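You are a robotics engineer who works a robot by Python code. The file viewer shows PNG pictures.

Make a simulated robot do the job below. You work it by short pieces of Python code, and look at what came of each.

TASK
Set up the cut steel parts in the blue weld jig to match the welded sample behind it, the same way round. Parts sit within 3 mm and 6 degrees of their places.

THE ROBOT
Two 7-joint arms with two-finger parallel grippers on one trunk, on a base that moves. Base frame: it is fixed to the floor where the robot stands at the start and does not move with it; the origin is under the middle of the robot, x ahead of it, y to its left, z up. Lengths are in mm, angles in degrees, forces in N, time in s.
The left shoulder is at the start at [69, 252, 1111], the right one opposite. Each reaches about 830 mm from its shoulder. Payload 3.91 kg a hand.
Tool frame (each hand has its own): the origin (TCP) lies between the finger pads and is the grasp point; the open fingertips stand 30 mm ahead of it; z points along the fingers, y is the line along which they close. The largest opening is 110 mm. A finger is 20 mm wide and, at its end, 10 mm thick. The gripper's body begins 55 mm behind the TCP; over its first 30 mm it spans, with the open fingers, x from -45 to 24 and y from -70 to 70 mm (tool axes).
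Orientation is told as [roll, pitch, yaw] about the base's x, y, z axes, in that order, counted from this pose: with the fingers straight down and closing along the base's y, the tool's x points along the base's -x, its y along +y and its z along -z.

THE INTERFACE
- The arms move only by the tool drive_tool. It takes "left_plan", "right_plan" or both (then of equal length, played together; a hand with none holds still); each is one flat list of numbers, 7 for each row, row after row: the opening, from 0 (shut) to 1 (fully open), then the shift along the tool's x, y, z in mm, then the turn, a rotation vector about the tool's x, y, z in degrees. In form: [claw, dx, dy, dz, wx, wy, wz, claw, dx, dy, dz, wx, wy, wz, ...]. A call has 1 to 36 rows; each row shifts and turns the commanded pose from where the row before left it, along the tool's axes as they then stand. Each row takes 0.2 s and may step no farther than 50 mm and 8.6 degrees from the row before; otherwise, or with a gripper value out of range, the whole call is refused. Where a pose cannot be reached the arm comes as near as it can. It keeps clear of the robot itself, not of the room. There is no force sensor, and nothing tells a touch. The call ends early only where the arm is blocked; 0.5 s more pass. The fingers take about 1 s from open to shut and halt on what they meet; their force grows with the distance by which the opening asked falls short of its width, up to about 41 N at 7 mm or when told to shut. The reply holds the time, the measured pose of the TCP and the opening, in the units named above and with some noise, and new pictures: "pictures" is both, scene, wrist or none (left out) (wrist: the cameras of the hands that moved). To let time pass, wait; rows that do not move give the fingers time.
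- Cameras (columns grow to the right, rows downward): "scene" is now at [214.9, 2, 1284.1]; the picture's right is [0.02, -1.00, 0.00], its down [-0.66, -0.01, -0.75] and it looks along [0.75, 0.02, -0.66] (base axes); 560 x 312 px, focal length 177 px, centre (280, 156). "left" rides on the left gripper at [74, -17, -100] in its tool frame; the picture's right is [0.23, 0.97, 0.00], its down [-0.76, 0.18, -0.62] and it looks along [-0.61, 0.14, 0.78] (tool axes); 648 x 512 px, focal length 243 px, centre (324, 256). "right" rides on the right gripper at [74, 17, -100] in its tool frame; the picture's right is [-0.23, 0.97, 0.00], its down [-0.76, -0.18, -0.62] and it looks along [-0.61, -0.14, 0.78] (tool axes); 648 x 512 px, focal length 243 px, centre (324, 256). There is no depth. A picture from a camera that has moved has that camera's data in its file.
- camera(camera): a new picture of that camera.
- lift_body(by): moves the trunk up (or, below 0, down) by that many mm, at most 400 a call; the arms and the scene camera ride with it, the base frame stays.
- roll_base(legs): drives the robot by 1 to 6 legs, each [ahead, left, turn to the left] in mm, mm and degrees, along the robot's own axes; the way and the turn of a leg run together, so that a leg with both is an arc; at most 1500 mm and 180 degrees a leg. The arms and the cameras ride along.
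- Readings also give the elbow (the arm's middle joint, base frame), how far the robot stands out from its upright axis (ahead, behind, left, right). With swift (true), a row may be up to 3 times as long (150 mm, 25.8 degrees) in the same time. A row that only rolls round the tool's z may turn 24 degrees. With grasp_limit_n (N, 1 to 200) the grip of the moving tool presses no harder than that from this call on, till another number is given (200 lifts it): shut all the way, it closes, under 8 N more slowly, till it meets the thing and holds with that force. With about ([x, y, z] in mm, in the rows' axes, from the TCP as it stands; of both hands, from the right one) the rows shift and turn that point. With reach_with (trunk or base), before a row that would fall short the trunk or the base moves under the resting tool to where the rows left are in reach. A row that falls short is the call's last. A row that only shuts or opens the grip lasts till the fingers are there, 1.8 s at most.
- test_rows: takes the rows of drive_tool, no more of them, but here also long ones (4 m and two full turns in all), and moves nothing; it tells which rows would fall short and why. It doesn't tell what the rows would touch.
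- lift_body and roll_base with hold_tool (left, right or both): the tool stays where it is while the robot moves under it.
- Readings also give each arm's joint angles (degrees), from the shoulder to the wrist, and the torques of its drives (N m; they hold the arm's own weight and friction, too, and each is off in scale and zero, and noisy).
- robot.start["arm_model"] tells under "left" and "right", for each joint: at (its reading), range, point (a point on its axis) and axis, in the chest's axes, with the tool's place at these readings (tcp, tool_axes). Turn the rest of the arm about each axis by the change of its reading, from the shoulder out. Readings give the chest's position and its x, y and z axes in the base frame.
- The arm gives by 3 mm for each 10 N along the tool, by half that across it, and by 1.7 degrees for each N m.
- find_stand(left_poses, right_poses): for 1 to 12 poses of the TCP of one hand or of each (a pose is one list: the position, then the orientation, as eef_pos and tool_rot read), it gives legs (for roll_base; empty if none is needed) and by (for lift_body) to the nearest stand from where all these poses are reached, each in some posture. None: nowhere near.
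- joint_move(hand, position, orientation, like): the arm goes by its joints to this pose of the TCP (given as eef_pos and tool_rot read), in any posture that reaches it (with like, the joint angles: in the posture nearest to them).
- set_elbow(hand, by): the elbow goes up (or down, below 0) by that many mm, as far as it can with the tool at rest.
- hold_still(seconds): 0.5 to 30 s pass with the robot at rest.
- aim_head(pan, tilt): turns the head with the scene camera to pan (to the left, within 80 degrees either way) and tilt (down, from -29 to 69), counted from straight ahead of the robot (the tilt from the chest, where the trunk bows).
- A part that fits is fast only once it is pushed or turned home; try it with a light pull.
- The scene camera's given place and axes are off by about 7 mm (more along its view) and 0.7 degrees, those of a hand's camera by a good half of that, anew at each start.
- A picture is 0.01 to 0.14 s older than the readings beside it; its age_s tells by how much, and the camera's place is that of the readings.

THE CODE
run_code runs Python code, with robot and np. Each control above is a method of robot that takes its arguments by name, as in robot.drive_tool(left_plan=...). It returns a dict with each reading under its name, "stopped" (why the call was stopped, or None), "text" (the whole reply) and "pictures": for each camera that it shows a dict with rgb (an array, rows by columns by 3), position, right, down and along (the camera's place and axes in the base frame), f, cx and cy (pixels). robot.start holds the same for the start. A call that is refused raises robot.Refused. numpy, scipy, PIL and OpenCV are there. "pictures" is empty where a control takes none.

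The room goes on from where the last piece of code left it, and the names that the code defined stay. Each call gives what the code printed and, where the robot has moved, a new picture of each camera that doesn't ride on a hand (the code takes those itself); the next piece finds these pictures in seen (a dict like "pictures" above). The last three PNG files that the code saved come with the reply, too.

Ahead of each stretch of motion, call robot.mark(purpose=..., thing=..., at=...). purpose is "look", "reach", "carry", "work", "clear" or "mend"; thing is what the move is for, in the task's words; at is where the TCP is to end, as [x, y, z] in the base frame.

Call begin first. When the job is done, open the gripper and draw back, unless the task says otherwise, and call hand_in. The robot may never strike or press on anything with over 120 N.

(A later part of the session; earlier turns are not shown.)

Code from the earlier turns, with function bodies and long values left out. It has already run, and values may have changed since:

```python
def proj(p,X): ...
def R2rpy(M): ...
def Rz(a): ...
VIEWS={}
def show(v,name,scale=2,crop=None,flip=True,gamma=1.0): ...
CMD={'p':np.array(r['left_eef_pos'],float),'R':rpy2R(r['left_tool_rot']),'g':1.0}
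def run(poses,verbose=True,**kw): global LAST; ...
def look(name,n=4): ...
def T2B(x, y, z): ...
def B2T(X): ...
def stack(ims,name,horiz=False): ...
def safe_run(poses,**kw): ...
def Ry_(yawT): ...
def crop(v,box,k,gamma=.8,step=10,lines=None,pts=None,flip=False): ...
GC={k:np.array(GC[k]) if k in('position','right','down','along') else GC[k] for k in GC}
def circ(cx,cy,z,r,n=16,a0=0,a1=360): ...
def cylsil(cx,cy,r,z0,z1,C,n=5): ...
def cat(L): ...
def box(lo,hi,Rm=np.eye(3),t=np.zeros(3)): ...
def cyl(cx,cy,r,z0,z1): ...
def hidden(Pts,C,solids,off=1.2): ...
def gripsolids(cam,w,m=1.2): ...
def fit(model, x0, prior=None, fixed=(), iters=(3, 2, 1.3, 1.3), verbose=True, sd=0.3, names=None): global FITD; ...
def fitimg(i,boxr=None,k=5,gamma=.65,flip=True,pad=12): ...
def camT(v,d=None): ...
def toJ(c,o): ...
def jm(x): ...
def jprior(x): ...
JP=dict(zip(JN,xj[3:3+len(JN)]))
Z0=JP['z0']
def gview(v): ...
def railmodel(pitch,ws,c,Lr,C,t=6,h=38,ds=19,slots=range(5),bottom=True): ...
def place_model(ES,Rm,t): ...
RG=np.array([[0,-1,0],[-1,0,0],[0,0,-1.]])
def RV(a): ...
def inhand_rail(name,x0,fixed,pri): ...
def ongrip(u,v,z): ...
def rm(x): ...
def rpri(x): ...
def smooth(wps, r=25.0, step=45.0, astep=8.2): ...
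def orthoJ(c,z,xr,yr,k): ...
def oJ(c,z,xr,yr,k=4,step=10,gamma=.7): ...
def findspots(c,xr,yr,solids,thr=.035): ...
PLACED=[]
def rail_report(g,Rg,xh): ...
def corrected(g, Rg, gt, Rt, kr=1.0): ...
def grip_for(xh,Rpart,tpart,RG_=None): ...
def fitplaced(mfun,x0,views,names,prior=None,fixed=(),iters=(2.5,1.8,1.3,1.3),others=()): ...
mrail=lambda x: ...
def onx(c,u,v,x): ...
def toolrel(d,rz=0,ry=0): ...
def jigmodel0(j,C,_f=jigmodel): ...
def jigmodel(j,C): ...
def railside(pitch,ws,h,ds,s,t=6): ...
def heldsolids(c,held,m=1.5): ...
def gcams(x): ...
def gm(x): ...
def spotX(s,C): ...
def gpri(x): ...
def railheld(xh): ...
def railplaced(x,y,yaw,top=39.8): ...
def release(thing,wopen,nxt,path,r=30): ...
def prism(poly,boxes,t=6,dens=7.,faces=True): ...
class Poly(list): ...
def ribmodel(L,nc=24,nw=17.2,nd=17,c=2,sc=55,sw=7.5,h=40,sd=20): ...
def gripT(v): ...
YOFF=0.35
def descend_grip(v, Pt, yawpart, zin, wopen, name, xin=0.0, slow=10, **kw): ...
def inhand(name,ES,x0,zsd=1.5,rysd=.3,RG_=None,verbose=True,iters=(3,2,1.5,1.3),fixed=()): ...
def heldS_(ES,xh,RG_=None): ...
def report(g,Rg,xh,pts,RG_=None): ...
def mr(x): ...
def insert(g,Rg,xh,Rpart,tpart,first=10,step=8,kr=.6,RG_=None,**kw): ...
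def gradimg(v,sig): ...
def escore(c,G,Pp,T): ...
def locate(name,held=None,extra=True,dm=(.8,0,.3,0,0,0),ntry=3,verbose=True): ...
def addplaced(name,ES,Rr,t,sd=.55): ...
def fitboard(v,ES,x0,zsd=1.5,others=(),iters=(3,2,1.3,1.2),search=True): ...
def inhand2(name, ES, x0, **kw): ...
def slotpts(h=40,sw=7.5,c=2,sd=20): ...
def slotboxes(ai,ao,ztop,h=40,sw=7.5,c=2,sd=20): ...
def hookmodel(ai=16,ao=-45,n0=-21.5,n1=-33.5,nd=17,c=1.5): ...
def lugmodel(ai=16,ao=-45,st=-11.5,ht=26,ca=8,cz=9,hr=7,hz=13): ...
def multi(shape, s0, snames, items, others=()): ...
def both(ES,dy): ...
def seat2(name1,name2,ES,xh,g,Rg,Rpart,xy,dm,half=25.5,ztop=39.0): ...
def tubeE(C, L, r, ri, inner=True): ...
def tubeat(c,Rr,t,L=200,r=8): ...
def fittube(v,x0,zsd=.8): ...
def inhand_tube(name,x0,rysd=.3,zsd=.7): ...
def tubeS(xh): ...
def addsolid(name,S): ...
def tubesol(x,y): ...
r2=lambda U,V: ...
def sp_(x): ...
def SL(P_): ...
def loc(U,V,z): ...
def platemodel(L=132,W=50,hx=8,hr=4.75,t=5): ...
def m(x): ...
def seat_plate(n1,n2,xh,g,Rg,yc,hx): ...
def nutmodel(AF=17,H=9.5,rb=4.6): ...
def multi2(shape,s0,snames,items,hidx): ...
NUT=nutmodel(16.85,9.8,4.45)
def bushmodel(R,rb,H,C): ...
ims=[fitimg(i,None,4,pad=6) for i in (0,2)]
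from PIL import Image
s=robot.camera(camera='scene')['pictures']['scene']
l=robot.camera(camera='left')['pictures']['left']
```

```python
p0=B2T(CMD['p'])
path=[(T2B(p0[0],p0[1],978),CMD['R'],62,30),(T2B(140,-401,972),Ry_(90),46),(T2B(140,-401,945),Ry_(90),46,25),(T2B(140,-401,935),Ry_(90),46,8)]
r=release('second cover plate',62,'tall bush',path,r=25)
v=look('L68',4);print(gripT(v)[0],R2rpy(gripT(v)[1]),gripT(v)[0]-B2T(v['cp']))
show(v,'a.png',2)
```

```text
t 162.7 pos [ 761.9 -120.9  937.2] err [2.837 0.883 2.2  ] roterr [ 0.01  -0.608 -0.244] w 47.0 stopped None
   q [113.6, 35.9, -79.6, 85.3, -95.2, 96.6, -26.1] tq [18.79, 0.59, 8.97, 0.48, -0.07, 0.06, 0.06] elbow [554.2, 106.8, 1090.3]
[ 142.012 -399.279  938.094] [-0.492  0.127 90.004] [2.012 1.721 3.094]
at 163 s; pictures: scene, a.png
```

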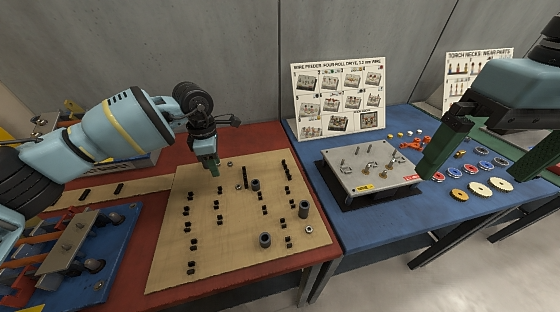

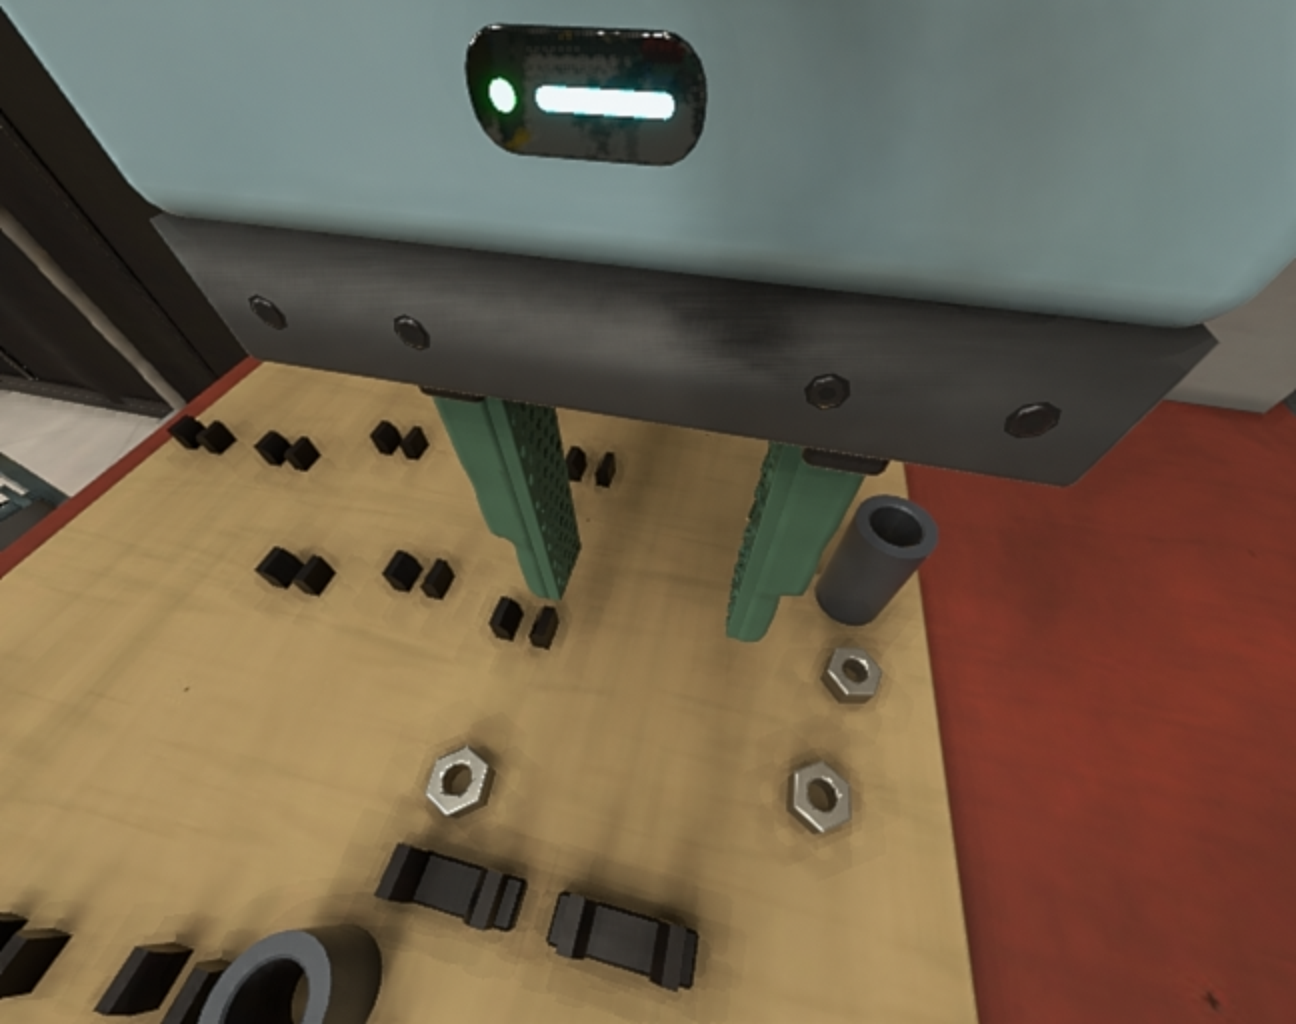

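```python
s2=robot.camera(camera='scene')['pictures']['scene']
a=Image.fromarray(s['rgb']).crop((170,130,330,230)).resize((960,600),Image.BICUBIC)
b=Image.fromarray(s2['rgb']).crop((170,130,330,230)).resize((960,600),Image.BICUBIC)
im=Image.new('RGB',(960,1200));im.paste(a,(0,0));im.paste(b,(0,600));im.save('a.png')
l=robot.camera(camera='left')['pictures']['left'];Image.fromarray(l['rgb']).resize((1296,1024),Image.LANCZOS).rotate(180).save('b.png')
c=camT(v)
def ray(c,u,w,z):
    d=c['along']+(u-c['cx'])/c['f']*c['right']+(w-c['cy'])/c['f']*c['down'];return c['position']+d*(z-c['position'][2])/d[2]
for nm,(x,y),zs in [('bush top',(896,524),(904,)),('bush base',(848,600),(854,)),('n',(853,668),(864,)),('n',(822,795),(864,)),('n',(458,780),(864,))]:
    for z in zs: print(nm,np.round(ray(c,648-x/2,512-y/2,z),1))
print(r['text'])
```

```text
bush top [ 217.8 -352.6  904. ]
bush base [ 218.1 -354.8  854. ]
n [ 215.8 -388.8  864. ]
n [ 205.3 -432.3  864. ]
n [  94.4 -454.   864. ]
clock: 162.7
left_eef_pos: [761.9, -120.9, 937.2]
left_tool_rot: [-0.6, 0.1, 100.3]
left_grip_width: 47.0
left_joint angles: [113.6, 35.9, -79.6, 85.3, -95.2, 96.6, -26.1]
left_joint torques: [18.79, 0.59, 8.97, 0.48, -0.07, 0.06, 0.06]
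left_elbow: [554.2, 106.8, 1090.3]
right_eef_pos: [506.5, -548.7, 1154.6]
right_tool_rot: [0.0, -0.1, -4.9]
right_grip_width: 109.8
right_joint angles: [15.5, 138.7, 41.5, 119.4, -39.7, 82.1, -130.0]
right_joint torques: [10.03, 3.67, 6.01, -5.58, -0.08, -0.03, 0.09]
right_elbow: [277.7, -752.0, 1365.9]
left joints allow a turn about the tool's z of: [140.0, -200.0]
trunk travel left (down, up): [-378.0, 136.0]
robot x, y, heading: [165.5, -286.0, -4.8]
stands out: [640.0, 299.0, 497.0, 535.0]
chest position: [215.7, -290.2, 1123.0]
chest axes: [[0.8737, -0.0743, -0.4807], [0.0847, 0.9964, 0.0001], [0.479, -0.0408, 0.8769]]
head pan, tilt: [1.2, 41.3]
at 163 s; pictures: a.png, b.png
```

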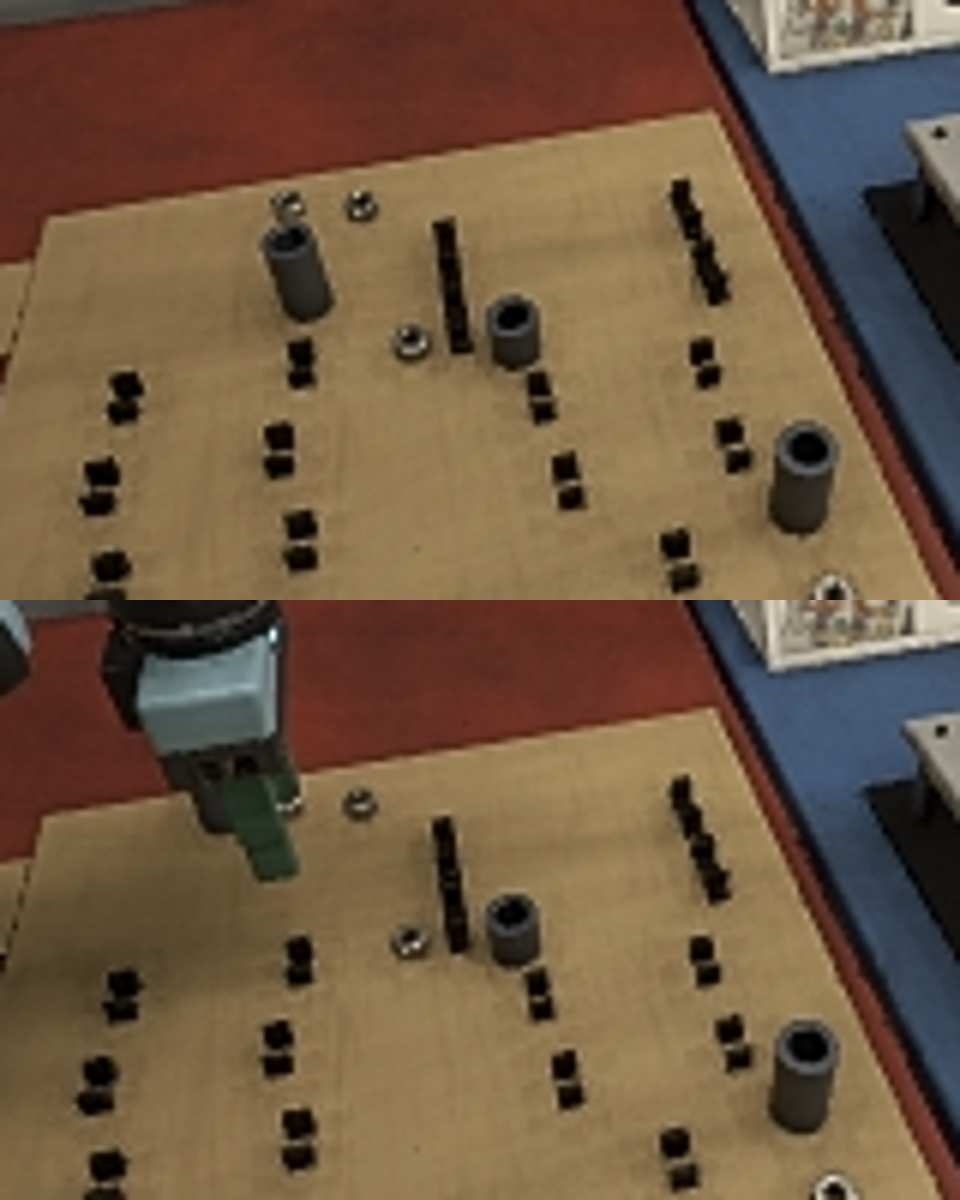

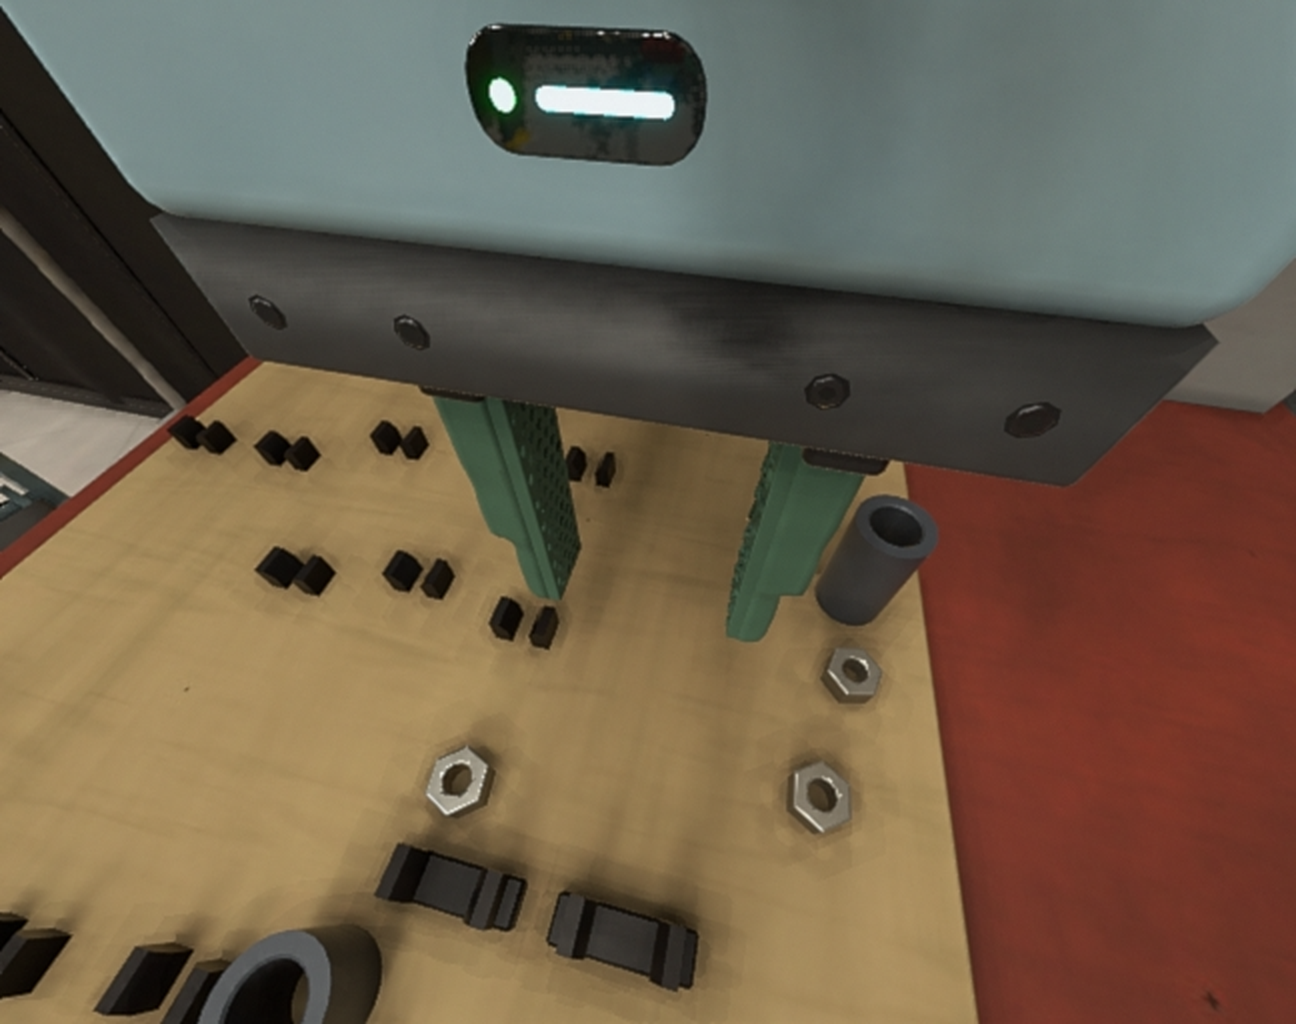

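```python
def fitbush(v,x0,H,zsd=1.2,rb=8.5,search=True):
    c=camT(v);C=c['position']-np.array(x0[:3]);ES=bushmodel(13.47,rb,H,C)
    gs=gripsolids(c,v['w'],.6);x0=np.array(x0[:3],float)
    def m(x):
        E,S=place_model(bushmodel(13.47,rb,H,c['position']-x[:3]),np.eye(3),x[:3]);return [(c,E,S+gs)]
    if search:
        _,E,S=m(x0)[0];uv=proj(c,E[0]);ok=~hidden(E[0],c['position'],S)&(uv[:,1]>8);G=gradimg(v,.9)
        cand=[(escore(c,G,E[0][ok]+[dx,dy,dz],E[1][ok]),(dx,dy,dz)) for dx in np.arange(-4,4.1,.5) for dy in np.arange(-4,4.1,.5) for dz in (-2,-1,0,1,2)]
        s,d=max(cand);x1=x0+d;print('search',d,round(s,2))
    else: x1=x0
    return fit(m,x1,lambda x:np.array([(x[2]-x0[2])/zsd]),names=['x','y','z'],iters=(2,1.5,1.2))
xb=fitbush(v,[218,-353.5,904],50)
fitimg(0,None,8).save('a.png')
for nm,x0 in [('N1',[94.8,-454.2,864,7.4]),('N2',[216.5,-389.2,864,-17.4]),('N3',[205.8,-432.6,864,-2.3])]:
    print(nm);fitboard(v,NUT,x0)
a=Image.fromarray(s2['rgb']).crop((0,90,180,312)).resize((900,1110),Image.BICUBIC);a.save('b.png')
```

```text
search (np.float64(0.0), np.float64(1.0), -1) 4.33
x 218.11(0.15), y -352.68(0.23), z 903.30(0.30)
rms px 0.28 n [56]
N1
search (np.float64(-1.5), np.float64(0.5), -2) 6.43
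x 93.24(0.20), y -453.80(0.06), z 861.63(0.57), yaw 9.16(0.56), tilt -0.01(0.12)
rms px 0.31 n [58]
N2
search (np.float64(-0.5), np.float64(-1.0), 1) 4.6
x 216.33(0.22), y -390.02(0.29), z 864.71(0.67), yaw -19.36(0.92), tilt -0.01(0.12)
rms px 0.3 n [56]
N3
search (np.float64(-0.5), np.float64(0.5), -1) 5.02
x 205.99(0.16), y -431.59(0.12), z 860.87(0.58), yaw 1.15(0.59), tilt 0.00(0.12)
rms px 0.29 n [57]
at 163 s; pictures: a.png, b.png
```

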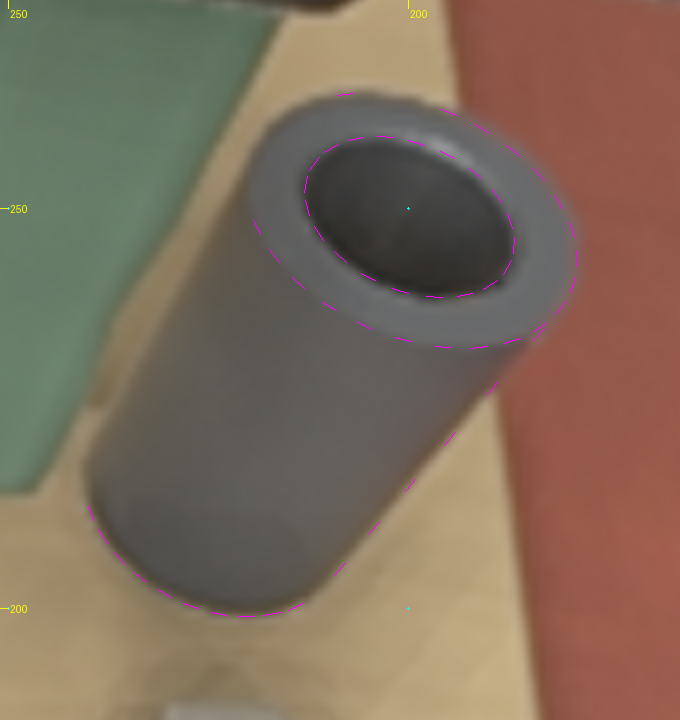

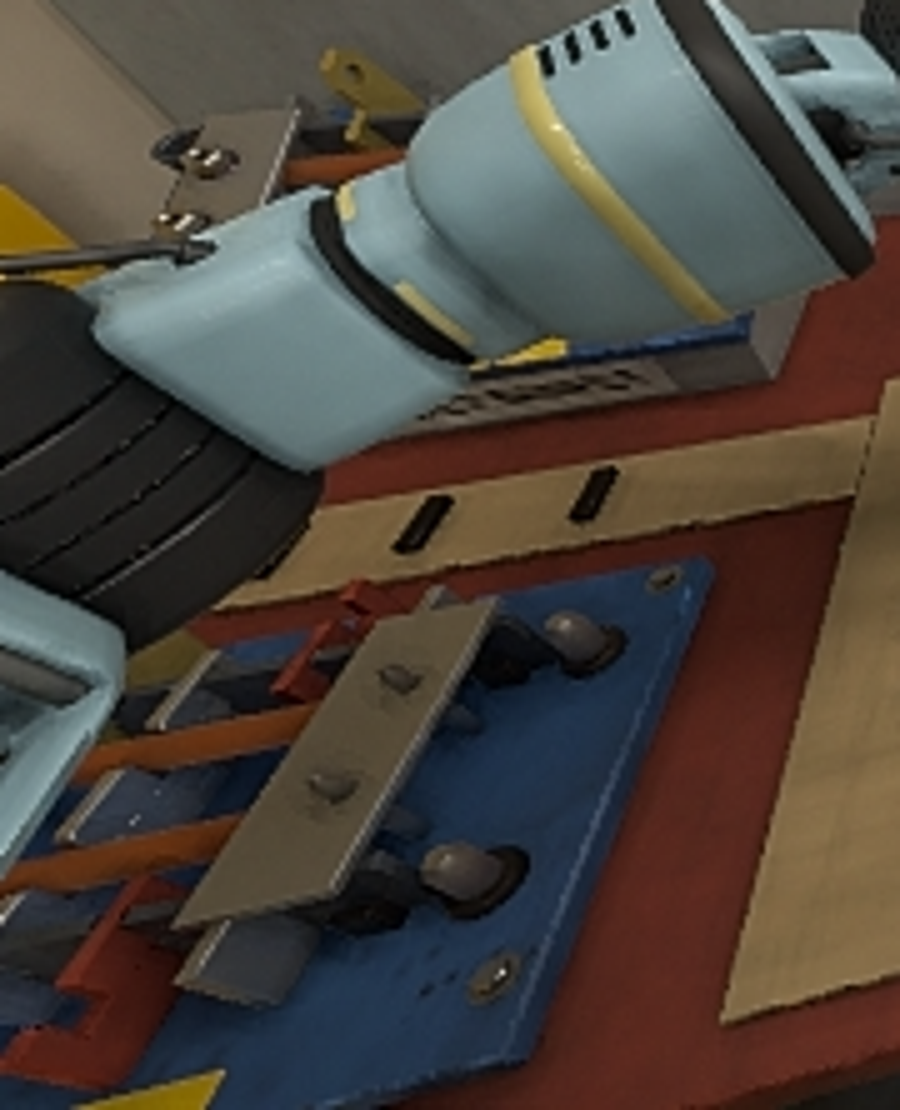

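```python
robot.mark(purpose='mend',thing='tall bush',at=list(map(float,T2B(217,-353,934))))
ps=smooth([(T2B(150,-395,952),Ry_(90),46,25),(T2B(217,-353,952),Ry_(90),46,35),(T2B(217,-353,934),Ry_(90),46,9)],r=14)
safe_run(ps)
v=look('L69',4);print(gripT(v)[0],R2rpy(gripT(v)[1]),gripT(v)[0]-B2T(v['cp']))
xb=fitbush(v,[218,-352.7,903.5],50)
fitimg(0,None,6).save('a.png');show(v,'b.png',1.5)
```

```text
t 164.0 pos [827.4 -61.5 936.6] err [ 1.421 -0.998  2.6  ] roterr [-0.142 -0.331 -0.044] w 47.0 stopped None
   q [114.7, 33.5, -79.7, 65.1, -96.5, 95.5, -43.8] tq [20.6, -0.06, 7.38, 0.39, -0.07, 0.18, 0.06] elbow [560.2, 96.4, 1098.6]
[ 218.955 -353.522  936.269] [-0.29   0.191 89.924] [ 1.955 -0.522  2.269]
search (np.float64(0.5), np.float64(-2.5), 0) 3.81
x 218.43(0.04), y -354.87(0.12), z 902.99(0.25)
rms px 0.31 n [68]
at 164 s; pictures: scene, a.png, b.png
```

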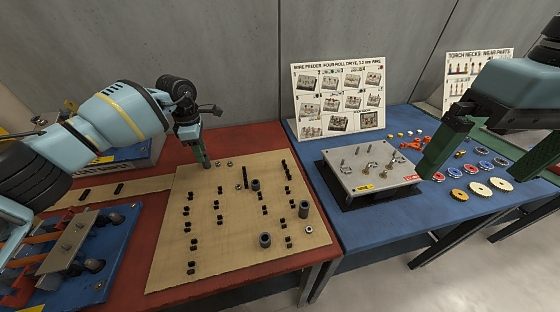

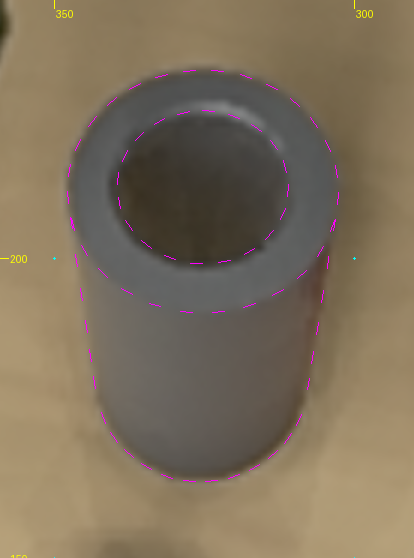

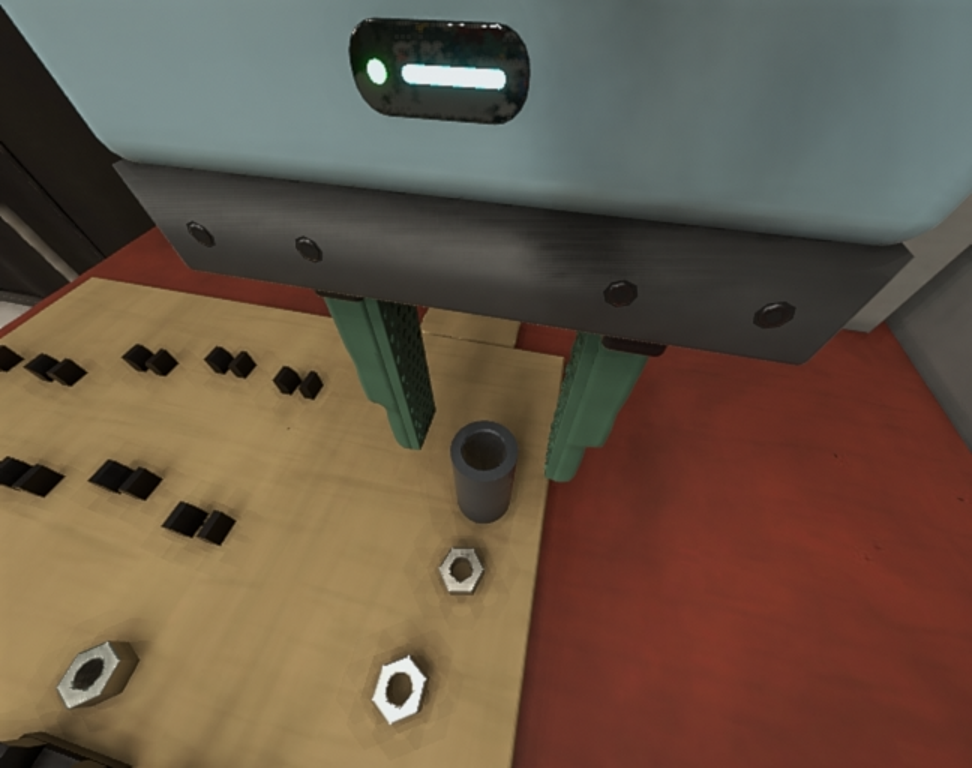

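```python
robot.mark(purpose='reach',thing='tall bush',at=list(map(float,T2B(217,-354,906))))
v=descend_grip(v,xb,90,4,46,'L70');print(v['w'])
def BES(H,xh,rb=8.5):
    # bush model for the in-hand fit: camera position in the part's frame
    Rr=RV(xh[3:6])@RG;return bushmodel(13.47,rb,H,Rr.T@(GC['position']-np.array(xh[:3])))
x0=np.array([0,.35,4,0,0,0.])
xh=inhand('L70',BES(50,x0),x0);xh=inhand('L70',BES(50,xh),np.r_[xh[:3],0,0,0],iters=(1.5,1.2))
fitimg(0,None,6).save('a.png')
```

```text
part in grip [ 1.24  0.69 33.28] move [ -0.19  -1.34 -29.28] dyaw 0.08
t 165.7 pos [827.4 -62.3 907. ] err [ 1.364 -0.448  2.278] roterr [-0.142 -0.332 -0.12 ] w 24.7 stopped None
   q [112.1, 33.6, -80.3, 65.2, -97.6, 92.7, -43.8] tq [20.68, 0.37, 7.65, 0.66, 0.0, 0.26, -0.03] elbow [560.1, 94.0, 1083.7]
24.7
x 1.79(0.15), y 0.28(0.06), z 3.70(0.24), rx -0.05(0.11), ry -0.37(0.11), rz 0.00(0.20)
rms px 0.34 n [53]
x 1.80(0.15), y 0.28(0.06), z 3.68(0.24), rx -0.05(0.11), ry -0.37(0.11), rz 0.00(0.20)
rms px 0.34 n [53]
at 166 s; pictures: scene, a.png
```

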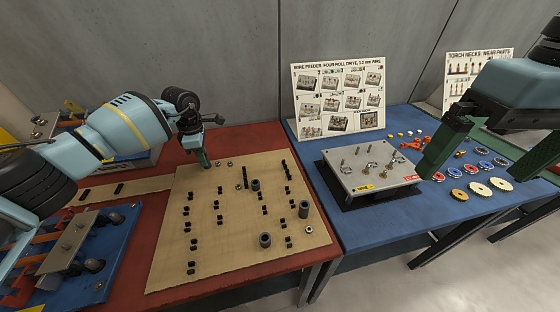

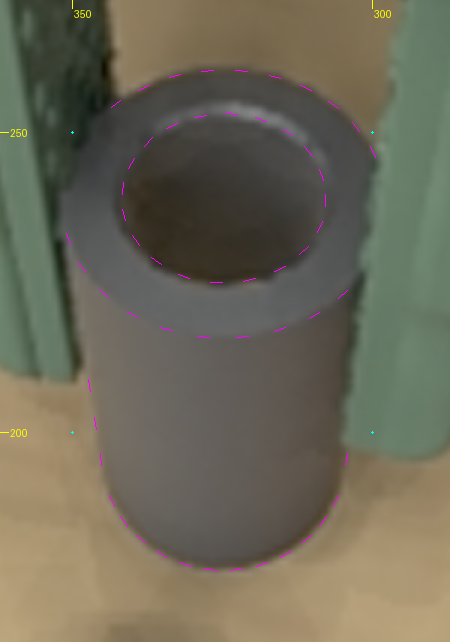

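```python
p0=B2T(CMD['p'])
robot.mark(purpose='carry',thing='tall bush',at=list(map(float,T2B(52,-143,922))))
ps=smooth([(T2B(p0[0]-4,p0[1]+4,955),Ry_(90),None,30),(T2B(52,-145.5,984),Ry_(90),None),(T2B(52,-145.5,965),Ry_(90),None,8)],r=18)
safe_run(ps)
v=look('L71',4)
xh=inhand('L71',BES(50,xh),np.r_[xh[:3],0,0,0],iters=(2,1.5,1.2));im1=fitimg(0,None,5)
g,Rg=locate('L71',heldS_(BES(50,xh),xh));im2=fitimg(0,(100,60,560,330),3)
report(g,Rg,xh,[(0,0,0),(0,0,-50)])
im1.save('a.png');im2.save('b.png')
```

```text
t 168.1 pos [625.4 115.7 966.9] err [-0.392  2.401  1.9  ] roterr [-0.142 -0.331 -0.044] w 24.8 stopped None
   q [109.8, 80.4, -72.5, 113.1, -88.0, 98.3, -42.1] tq [9.75, 1.15, 8.76, -1.22, -0.08, 0.01, -0.07] elbow [366.5, 276.5, 1110.8]
x 1.99(0.15), y 0.35(0.06), z 3.41(0.23), rx 0.19(0.11), ry -0.40(0.12), rz 0.00(0.20)
rms px 0.33 n [54]
scores [4.45, 4.45, 4.45]
L71 d [-1.24  0.81 -0.26 -0.33  0.19  0.09] sd [0.35 0.35 0.23 0.1  0.08 0.05] edges 129 rms 0.59 spots 2 rms px 0.04
   grip [  53.37 -143.31  966.38] rpy [-0.07  0.43 90.  ] | cmd [  52.  -145.5  965. ] [ 0.  0. 90.] | read [  52.1 -143.1  966.9]
  part point (0, 0, 0) [  53.03 -145.32   97.38]
  part point (0, 0, -50) [  53.26 -145.35   47.38]
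at 168 s; pictures: scene, a.png, b.png
```

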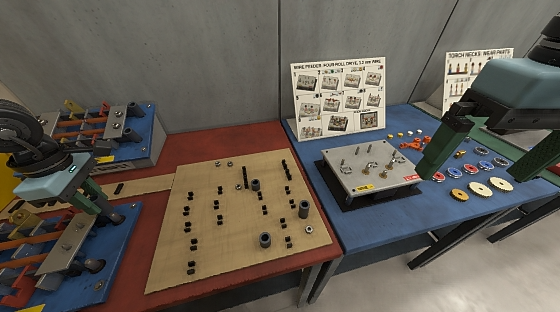

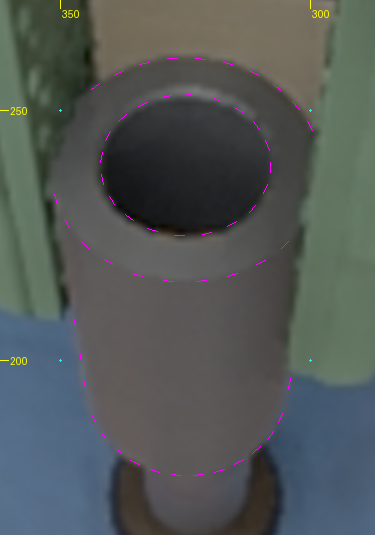

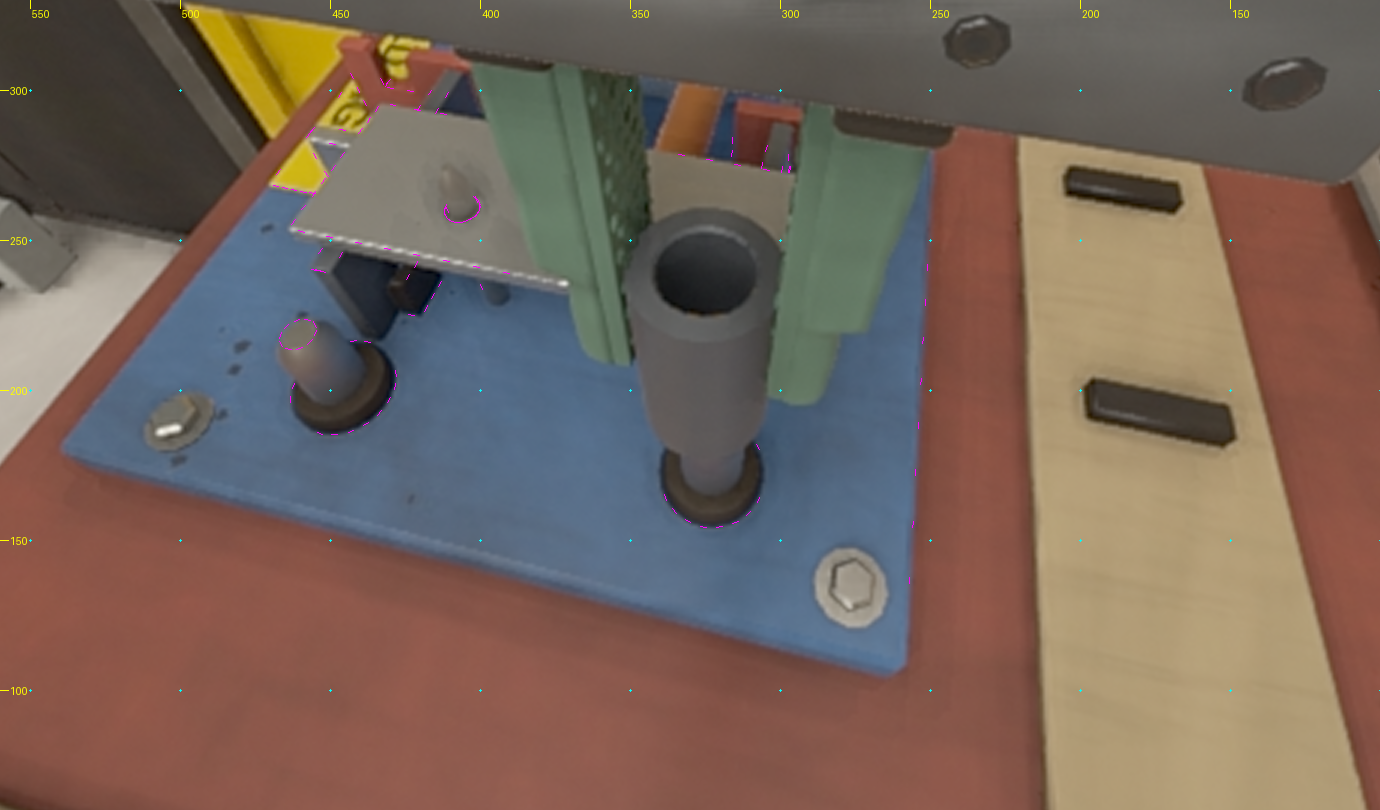

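```python
insert(g,Rg,xh,Rz(0),[55,-145.7,Z0+50+33],first=4,step=6,kr=.5)
v=look('L72',4)
xh=inhand('L72',BES(50,xh),np.r_[xh[:3],0,0,0],iters=(2,1.5,1.2));im1=fitimg(0,None,5)
g,Rg=locate('L72',heldS_(BES(50,xh),xh));im2=fitimg(0,(200,80,500,330),4)
report(g,Rg,xh,[(0,0,0),(0,0,-50)])
im2.save('b.png')
```

```text
move [  1.98  -0.38 -14.38] turn [ 0.01  0.13 -0.  ]
t 169.0 pos [628.5 114.7 953.4] err [0.695 1.413 2.779] roterr [-0.131 -0.464 -0.041] w 24.8 stopped None
   q [108.3, 80.2, -73.2, 112.8, -89.2, 96.3, -42.3] tq [9.78, 2.53, 8.72, 0.4, -0.09, 0.07, 0.09] elbow [368.0, 276.3, 1106.4]
x 2.21(0.14), y 0.34(0.06), z 3.08(0.22), rx 0.13(0.11), ry -0.34(0.11), rz -0.00(0.20)
rms px 0.33 n [59]
scores [4.43, 4.43, 4.43]
L72 d [ 0.68  0.54  0.66 -0.21  0.29 -0.07] sd [0.37 0.34 0.25 0.11 0.09 0.06] edges 97 rms 0.69 spots 2 rms px 0.03
   grip [  56.21 -144.39  952.76] rpy [-0.03  0.39 89.98] | cmd [  53.98 -145.88  950.62] [ 0.13 -0.01 90.  ] | read [  54.9 -144.6  953.4]
  part point (0, 0, 0) [  55.88 -146.62   84.09]
  part point (0, 0, -50) [  56.02 -146.66   34.09]
at 169 s; pictures: scene, b.png
```

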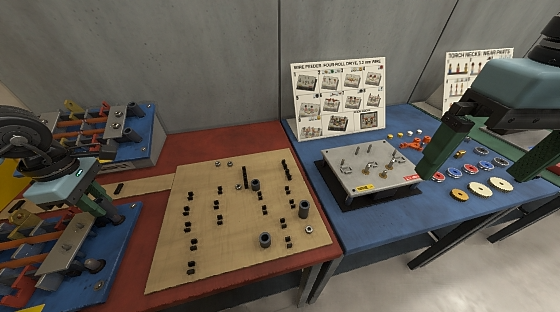

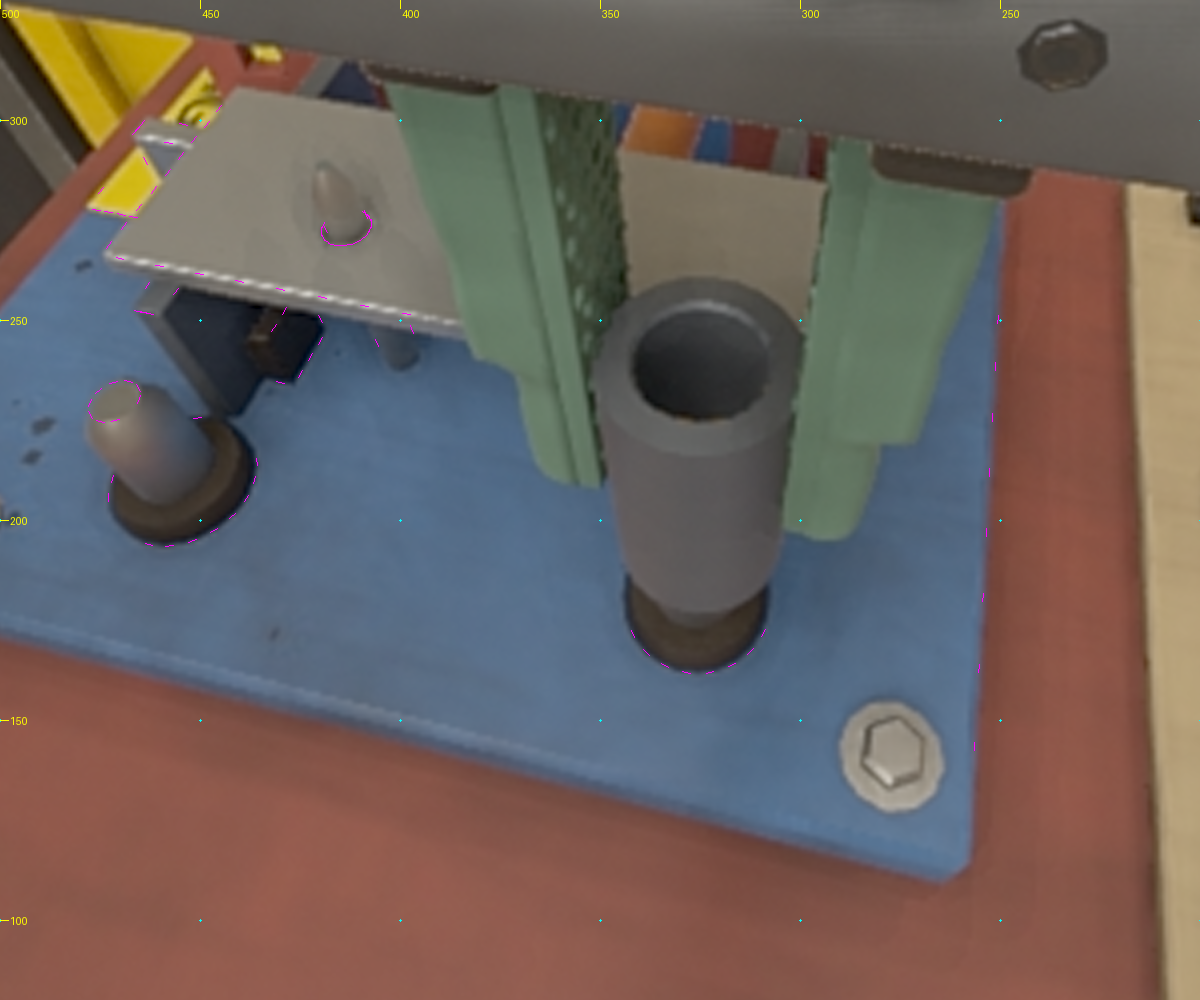

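```python
xh[:3]=[2.0,.33,3.4]
insert(g,Rg,xh,Rz(0),[55,-145.1,Z0+52.4],first=4,step=8,kr=.5)
v=look('L73',4)
xh2=inhand('L73',BES(50,xh),np.r_[xh[:3],0,0,0],iters=(2,1.5,1.2));im1=fitimg(0,None,5)
g,Rg=locate('L73',heldS_(BES(50,xh2),xh2));im2=fitimg(0,(200,100,520,330),4)
report(g,Rg,xh2,[(0,0,0),(0,0,-50)])
im2.save('b.png')
```

```text
move [ -0.88   1.31 -31.37] turn [0.02 0.08 0.01]
t 170.3 pos [626.5 115.5 924. ] err [-0.2    1.085  4.747] roterr [-0.039 -0.528 -0.05 ] w 24.8 stopped None
   q [104.8, 80.7, -74.7, 113.2, -91.6, 92.1, -42.5] tq [8.0, 1.52, 7.7, -0.12, 0.19, -0.41, 0.05] elbow [364.4, 276.6, 1101.1]
x 2.28(0.14), y 0.31(0.06), z 2.95(0.22), rx 0.04(0.11), ry -0.41(0.11), rz -0.00(0.20)
rms px 0.33 n [59]
scores [4.25, 4.25, 4.25]
L73 d [ 0.09  0.21 -0.69 -0.29  0.17  0.07] sd [0.31 0.31 0.23 0.12 0.08 0.06] edges 86 rms 0.79 spots 2 rms px 0.11
   grip [  55.08 -142.89  923.58] rpy [-0.13  0.32 90.07] | cmd [  53.1  -144.57  919.25] [ 0.21 -0.03 90.01] | read [  53.1 -143.5  924. ]
  part point (0, 0, 0) [  54.78 -145.19   55.04]
  part point (0, 0, -50) [  54.93 -145.11    5.04]
at 170 s; pictures: scene, b.png
```

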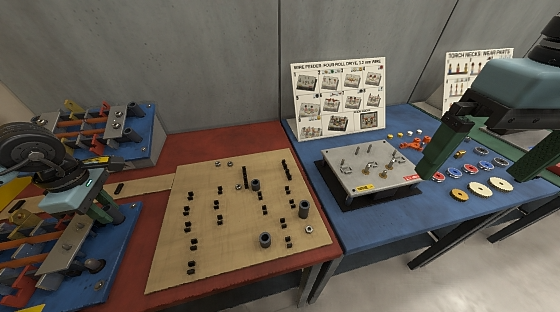

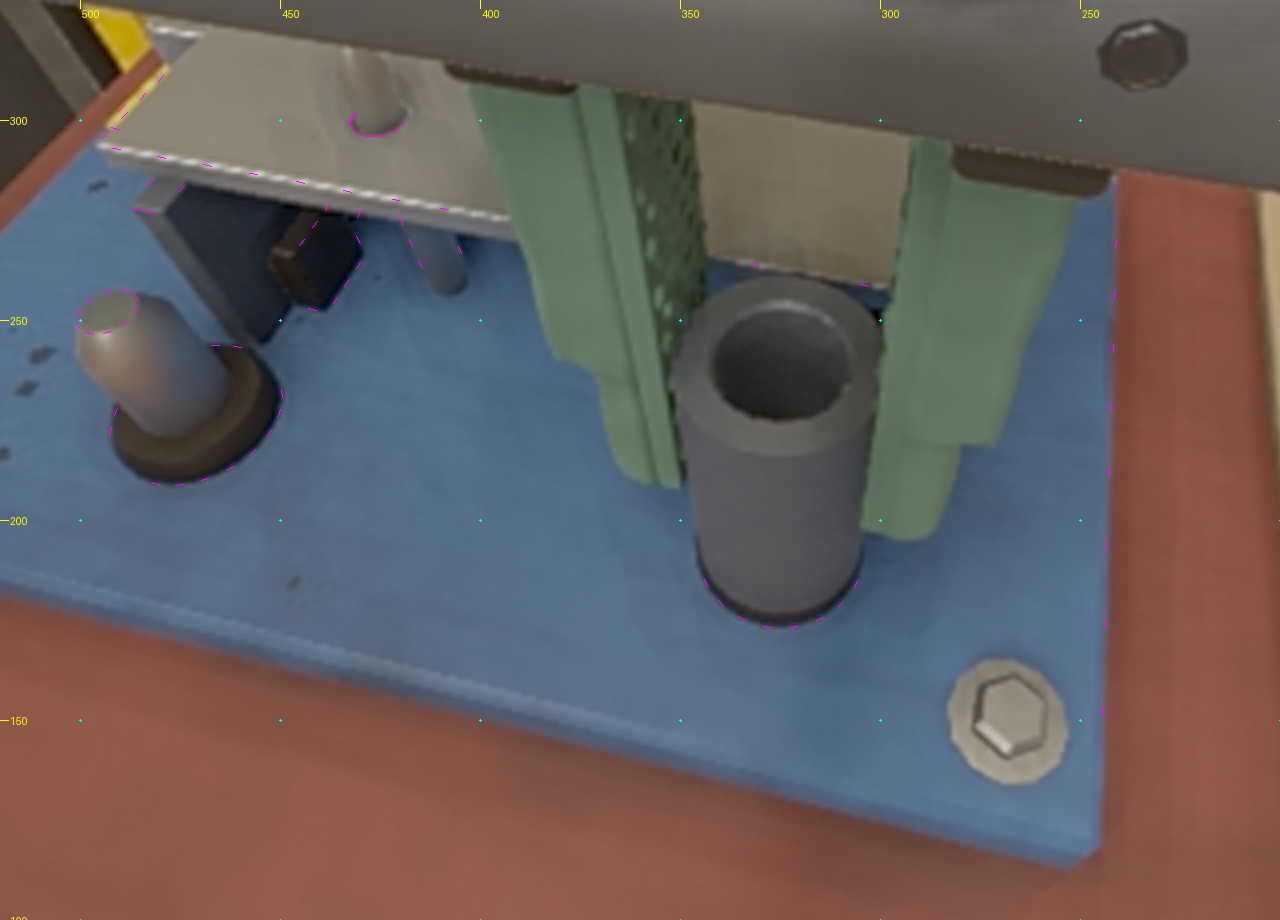

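```python
c=v['cj']
def cl(x,y,z,r,a0=0,a1=360): 
    a=np.radians(np.linspace(a0,a1,60));return proj(c,np.c_[x+r*np.cos(a),y+r*np.sin(a),np.full(60,Z0+z)])
def ln(uv): return [[a,b] for a,b in zip(uv[:-1:3],uv[1::3])]
i1=crop(c,(440,195,510,265),12,.45,step=50,lines=ln(cl(-55,-145,0,14))+ln(cl(-55,-145,4,14)),flip=True)
i2=crop(c,(440,195,510,265),12,.45,step=50,lines=[],flip=True)
i3=crop(c,(295,165,355,215),14,.45,step=50,lines=ln(cl(55,-145,0,14,180,360))+ln(cl(55,-145,4,14,180,360)),flip=True)
im=Image.new('RGB',(1680,840));im.paste(i1,(0,0));im.paste(i2,(840,0));im.save('a.png');i3.save('b.png')
```

```text
at 170 s; pictures: a.png, b.png
```

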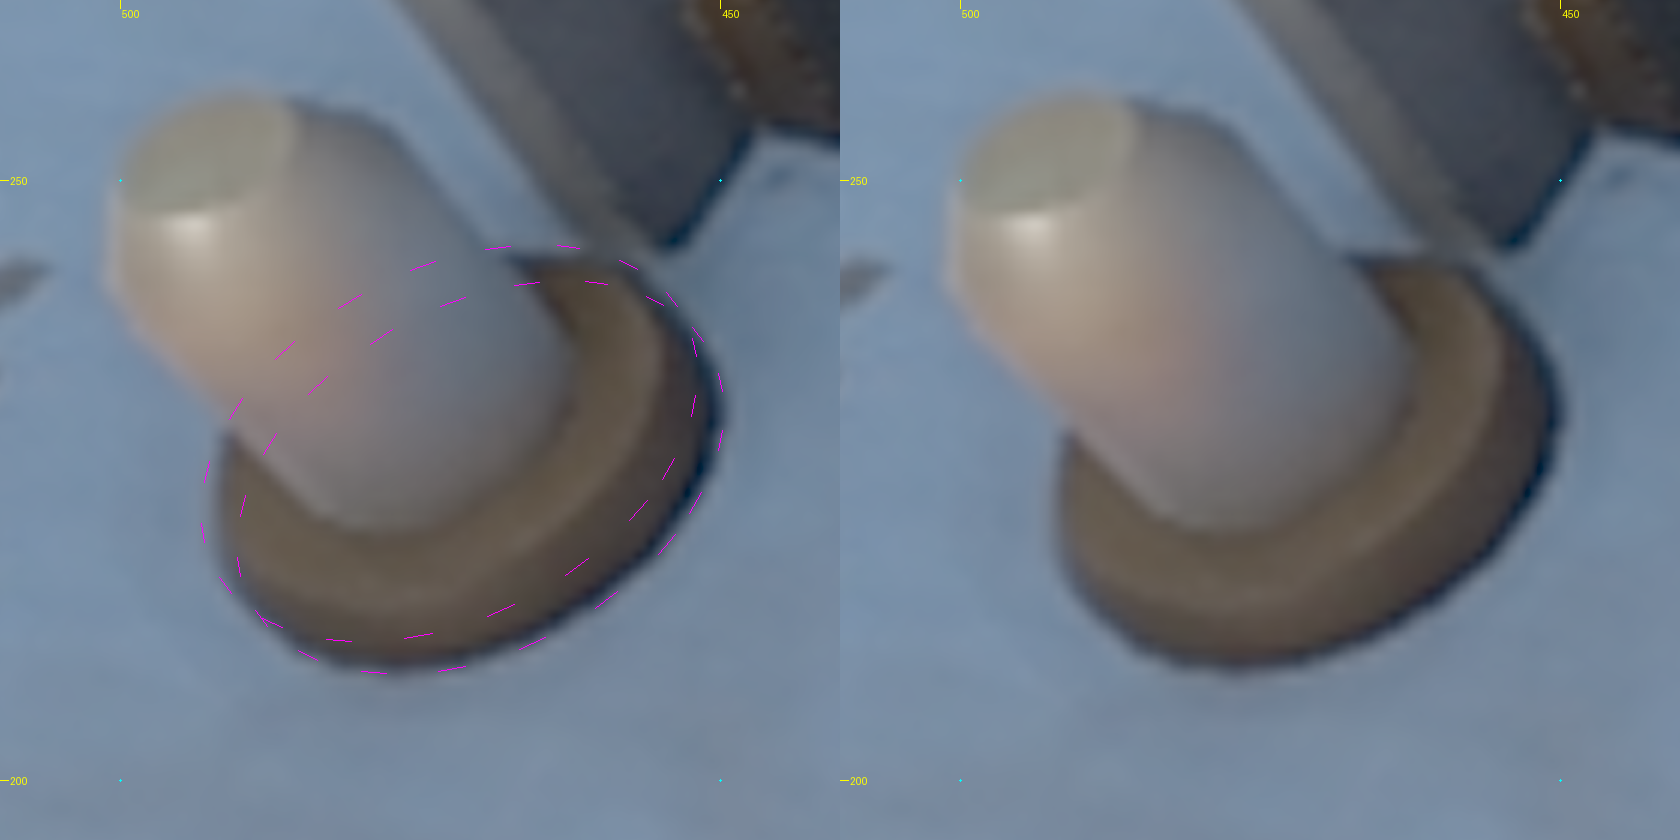

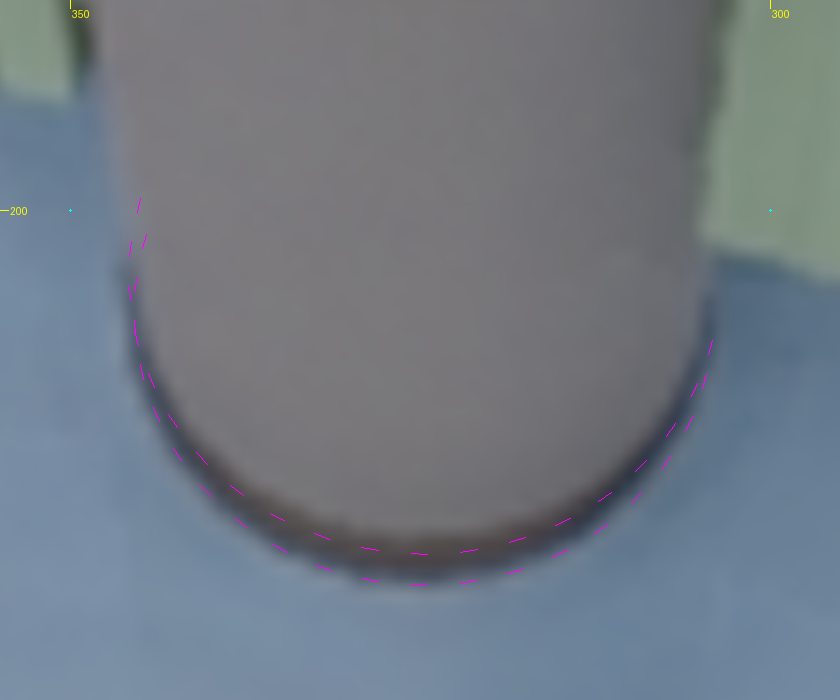

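```python
b=np.degrees(np.arctan2(c['position'][1]+145,c['position'][0]+55))
def m(x):
    E=cat([circ(x[0],x[1],Z0+x[2],x[3],40,b-135,b+135),circ(x[0],x[1],Z0,x[4],20,b-75,b+75),circ(x[0],x[1],Z0+x[2],x[5],12,b-70,b+70)]);return [(c,E,[])]
x=fit(m,[-55,-145,5,12.8,13.6,8],lambda x:np.array([(x[0]+55)/.3,(x[1]+145)/.3]),names=['x','y','h','rtop','rbot','rpin'],iters=(1.5,1.2,1.0))
fitimg(0,(440,195,510,265),12,.45).save('a.png')
```

```text
x -55.05(0.16), y -145.00(0.09), h 5.73(0.21), rtop 12.48(0.04), rbot 14.08(0.14), rpin 7.83(0.11)
rms px 0.23 n [64]
at 170 s; pictures: a.png
```

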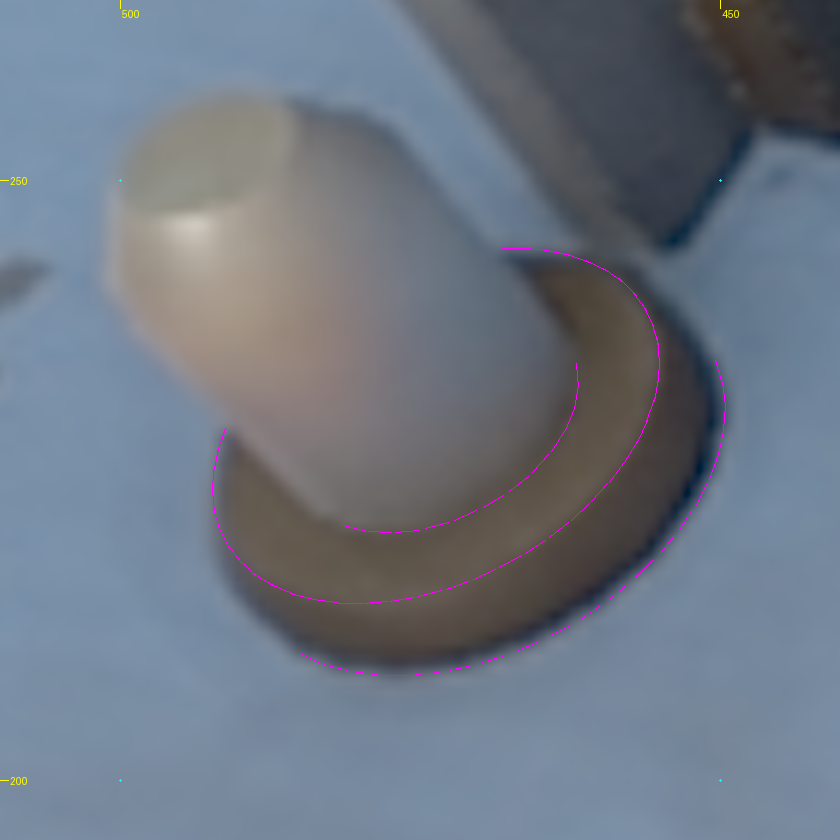

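```python
def bushsolid(x,y,H): return place_model(bushmodel(13.47,8.5,H,np.array([0,-70,100.])),np.eye(3),np.array([x,y,Z0+5.3+H]))[1]
addsolid('bushFR',bushsolid(55,-145,50))
p0=B2T(CMD['p'])
path=[(T2B(p0[0],p0[1],968),Ry_(90),44,28),(T2B(-43,-619,972),Ry_(90),46),(T2B(-43,-619,948),Ry_(90),46,25),(T2B(-43,-619,936),Ry_(90),46,8)]
r=release('tall bush',40,'second tall bush',path,r=14)
v=look('L74',4);print(gripT(v)[0],R2rpy(gripT(v)[1]),gripT(v)[0]-B2T(v['cp']))
xb=fitbush(v,[-42,-619,903.5],50)
fitimg(0,None,6).save('a.png');show(v,'b.png',1.5)
```

```text
t 174.5 pos [ 619.8 -370.2  940.3] err [ 0.753 -0.61   4.3  ] roterr [-0.313  0.043  0.255] w 45.7 stopped None
   q [115.3, 5.7, -83.7, 90.8, -93.3, 95.7, 10.1] tq [17.25, -0.56, 8.74, 0.34, -0.13, 0.04, -0.02] elbow [587.4, -61.7, 1102.3]
[ -41.706 -618.379  939.777] [-0.011  0.17  90.176] [1.294 0.621 3.777]
search (np.float64(0.0), np.float64(1.5), -2) 4.5
x -41.87(0.04), y -617.85(0.12), z 902.66(0.26)
rms px 0.27 n [69]
at 174 s; pictures: scene, a.png, b.png
```

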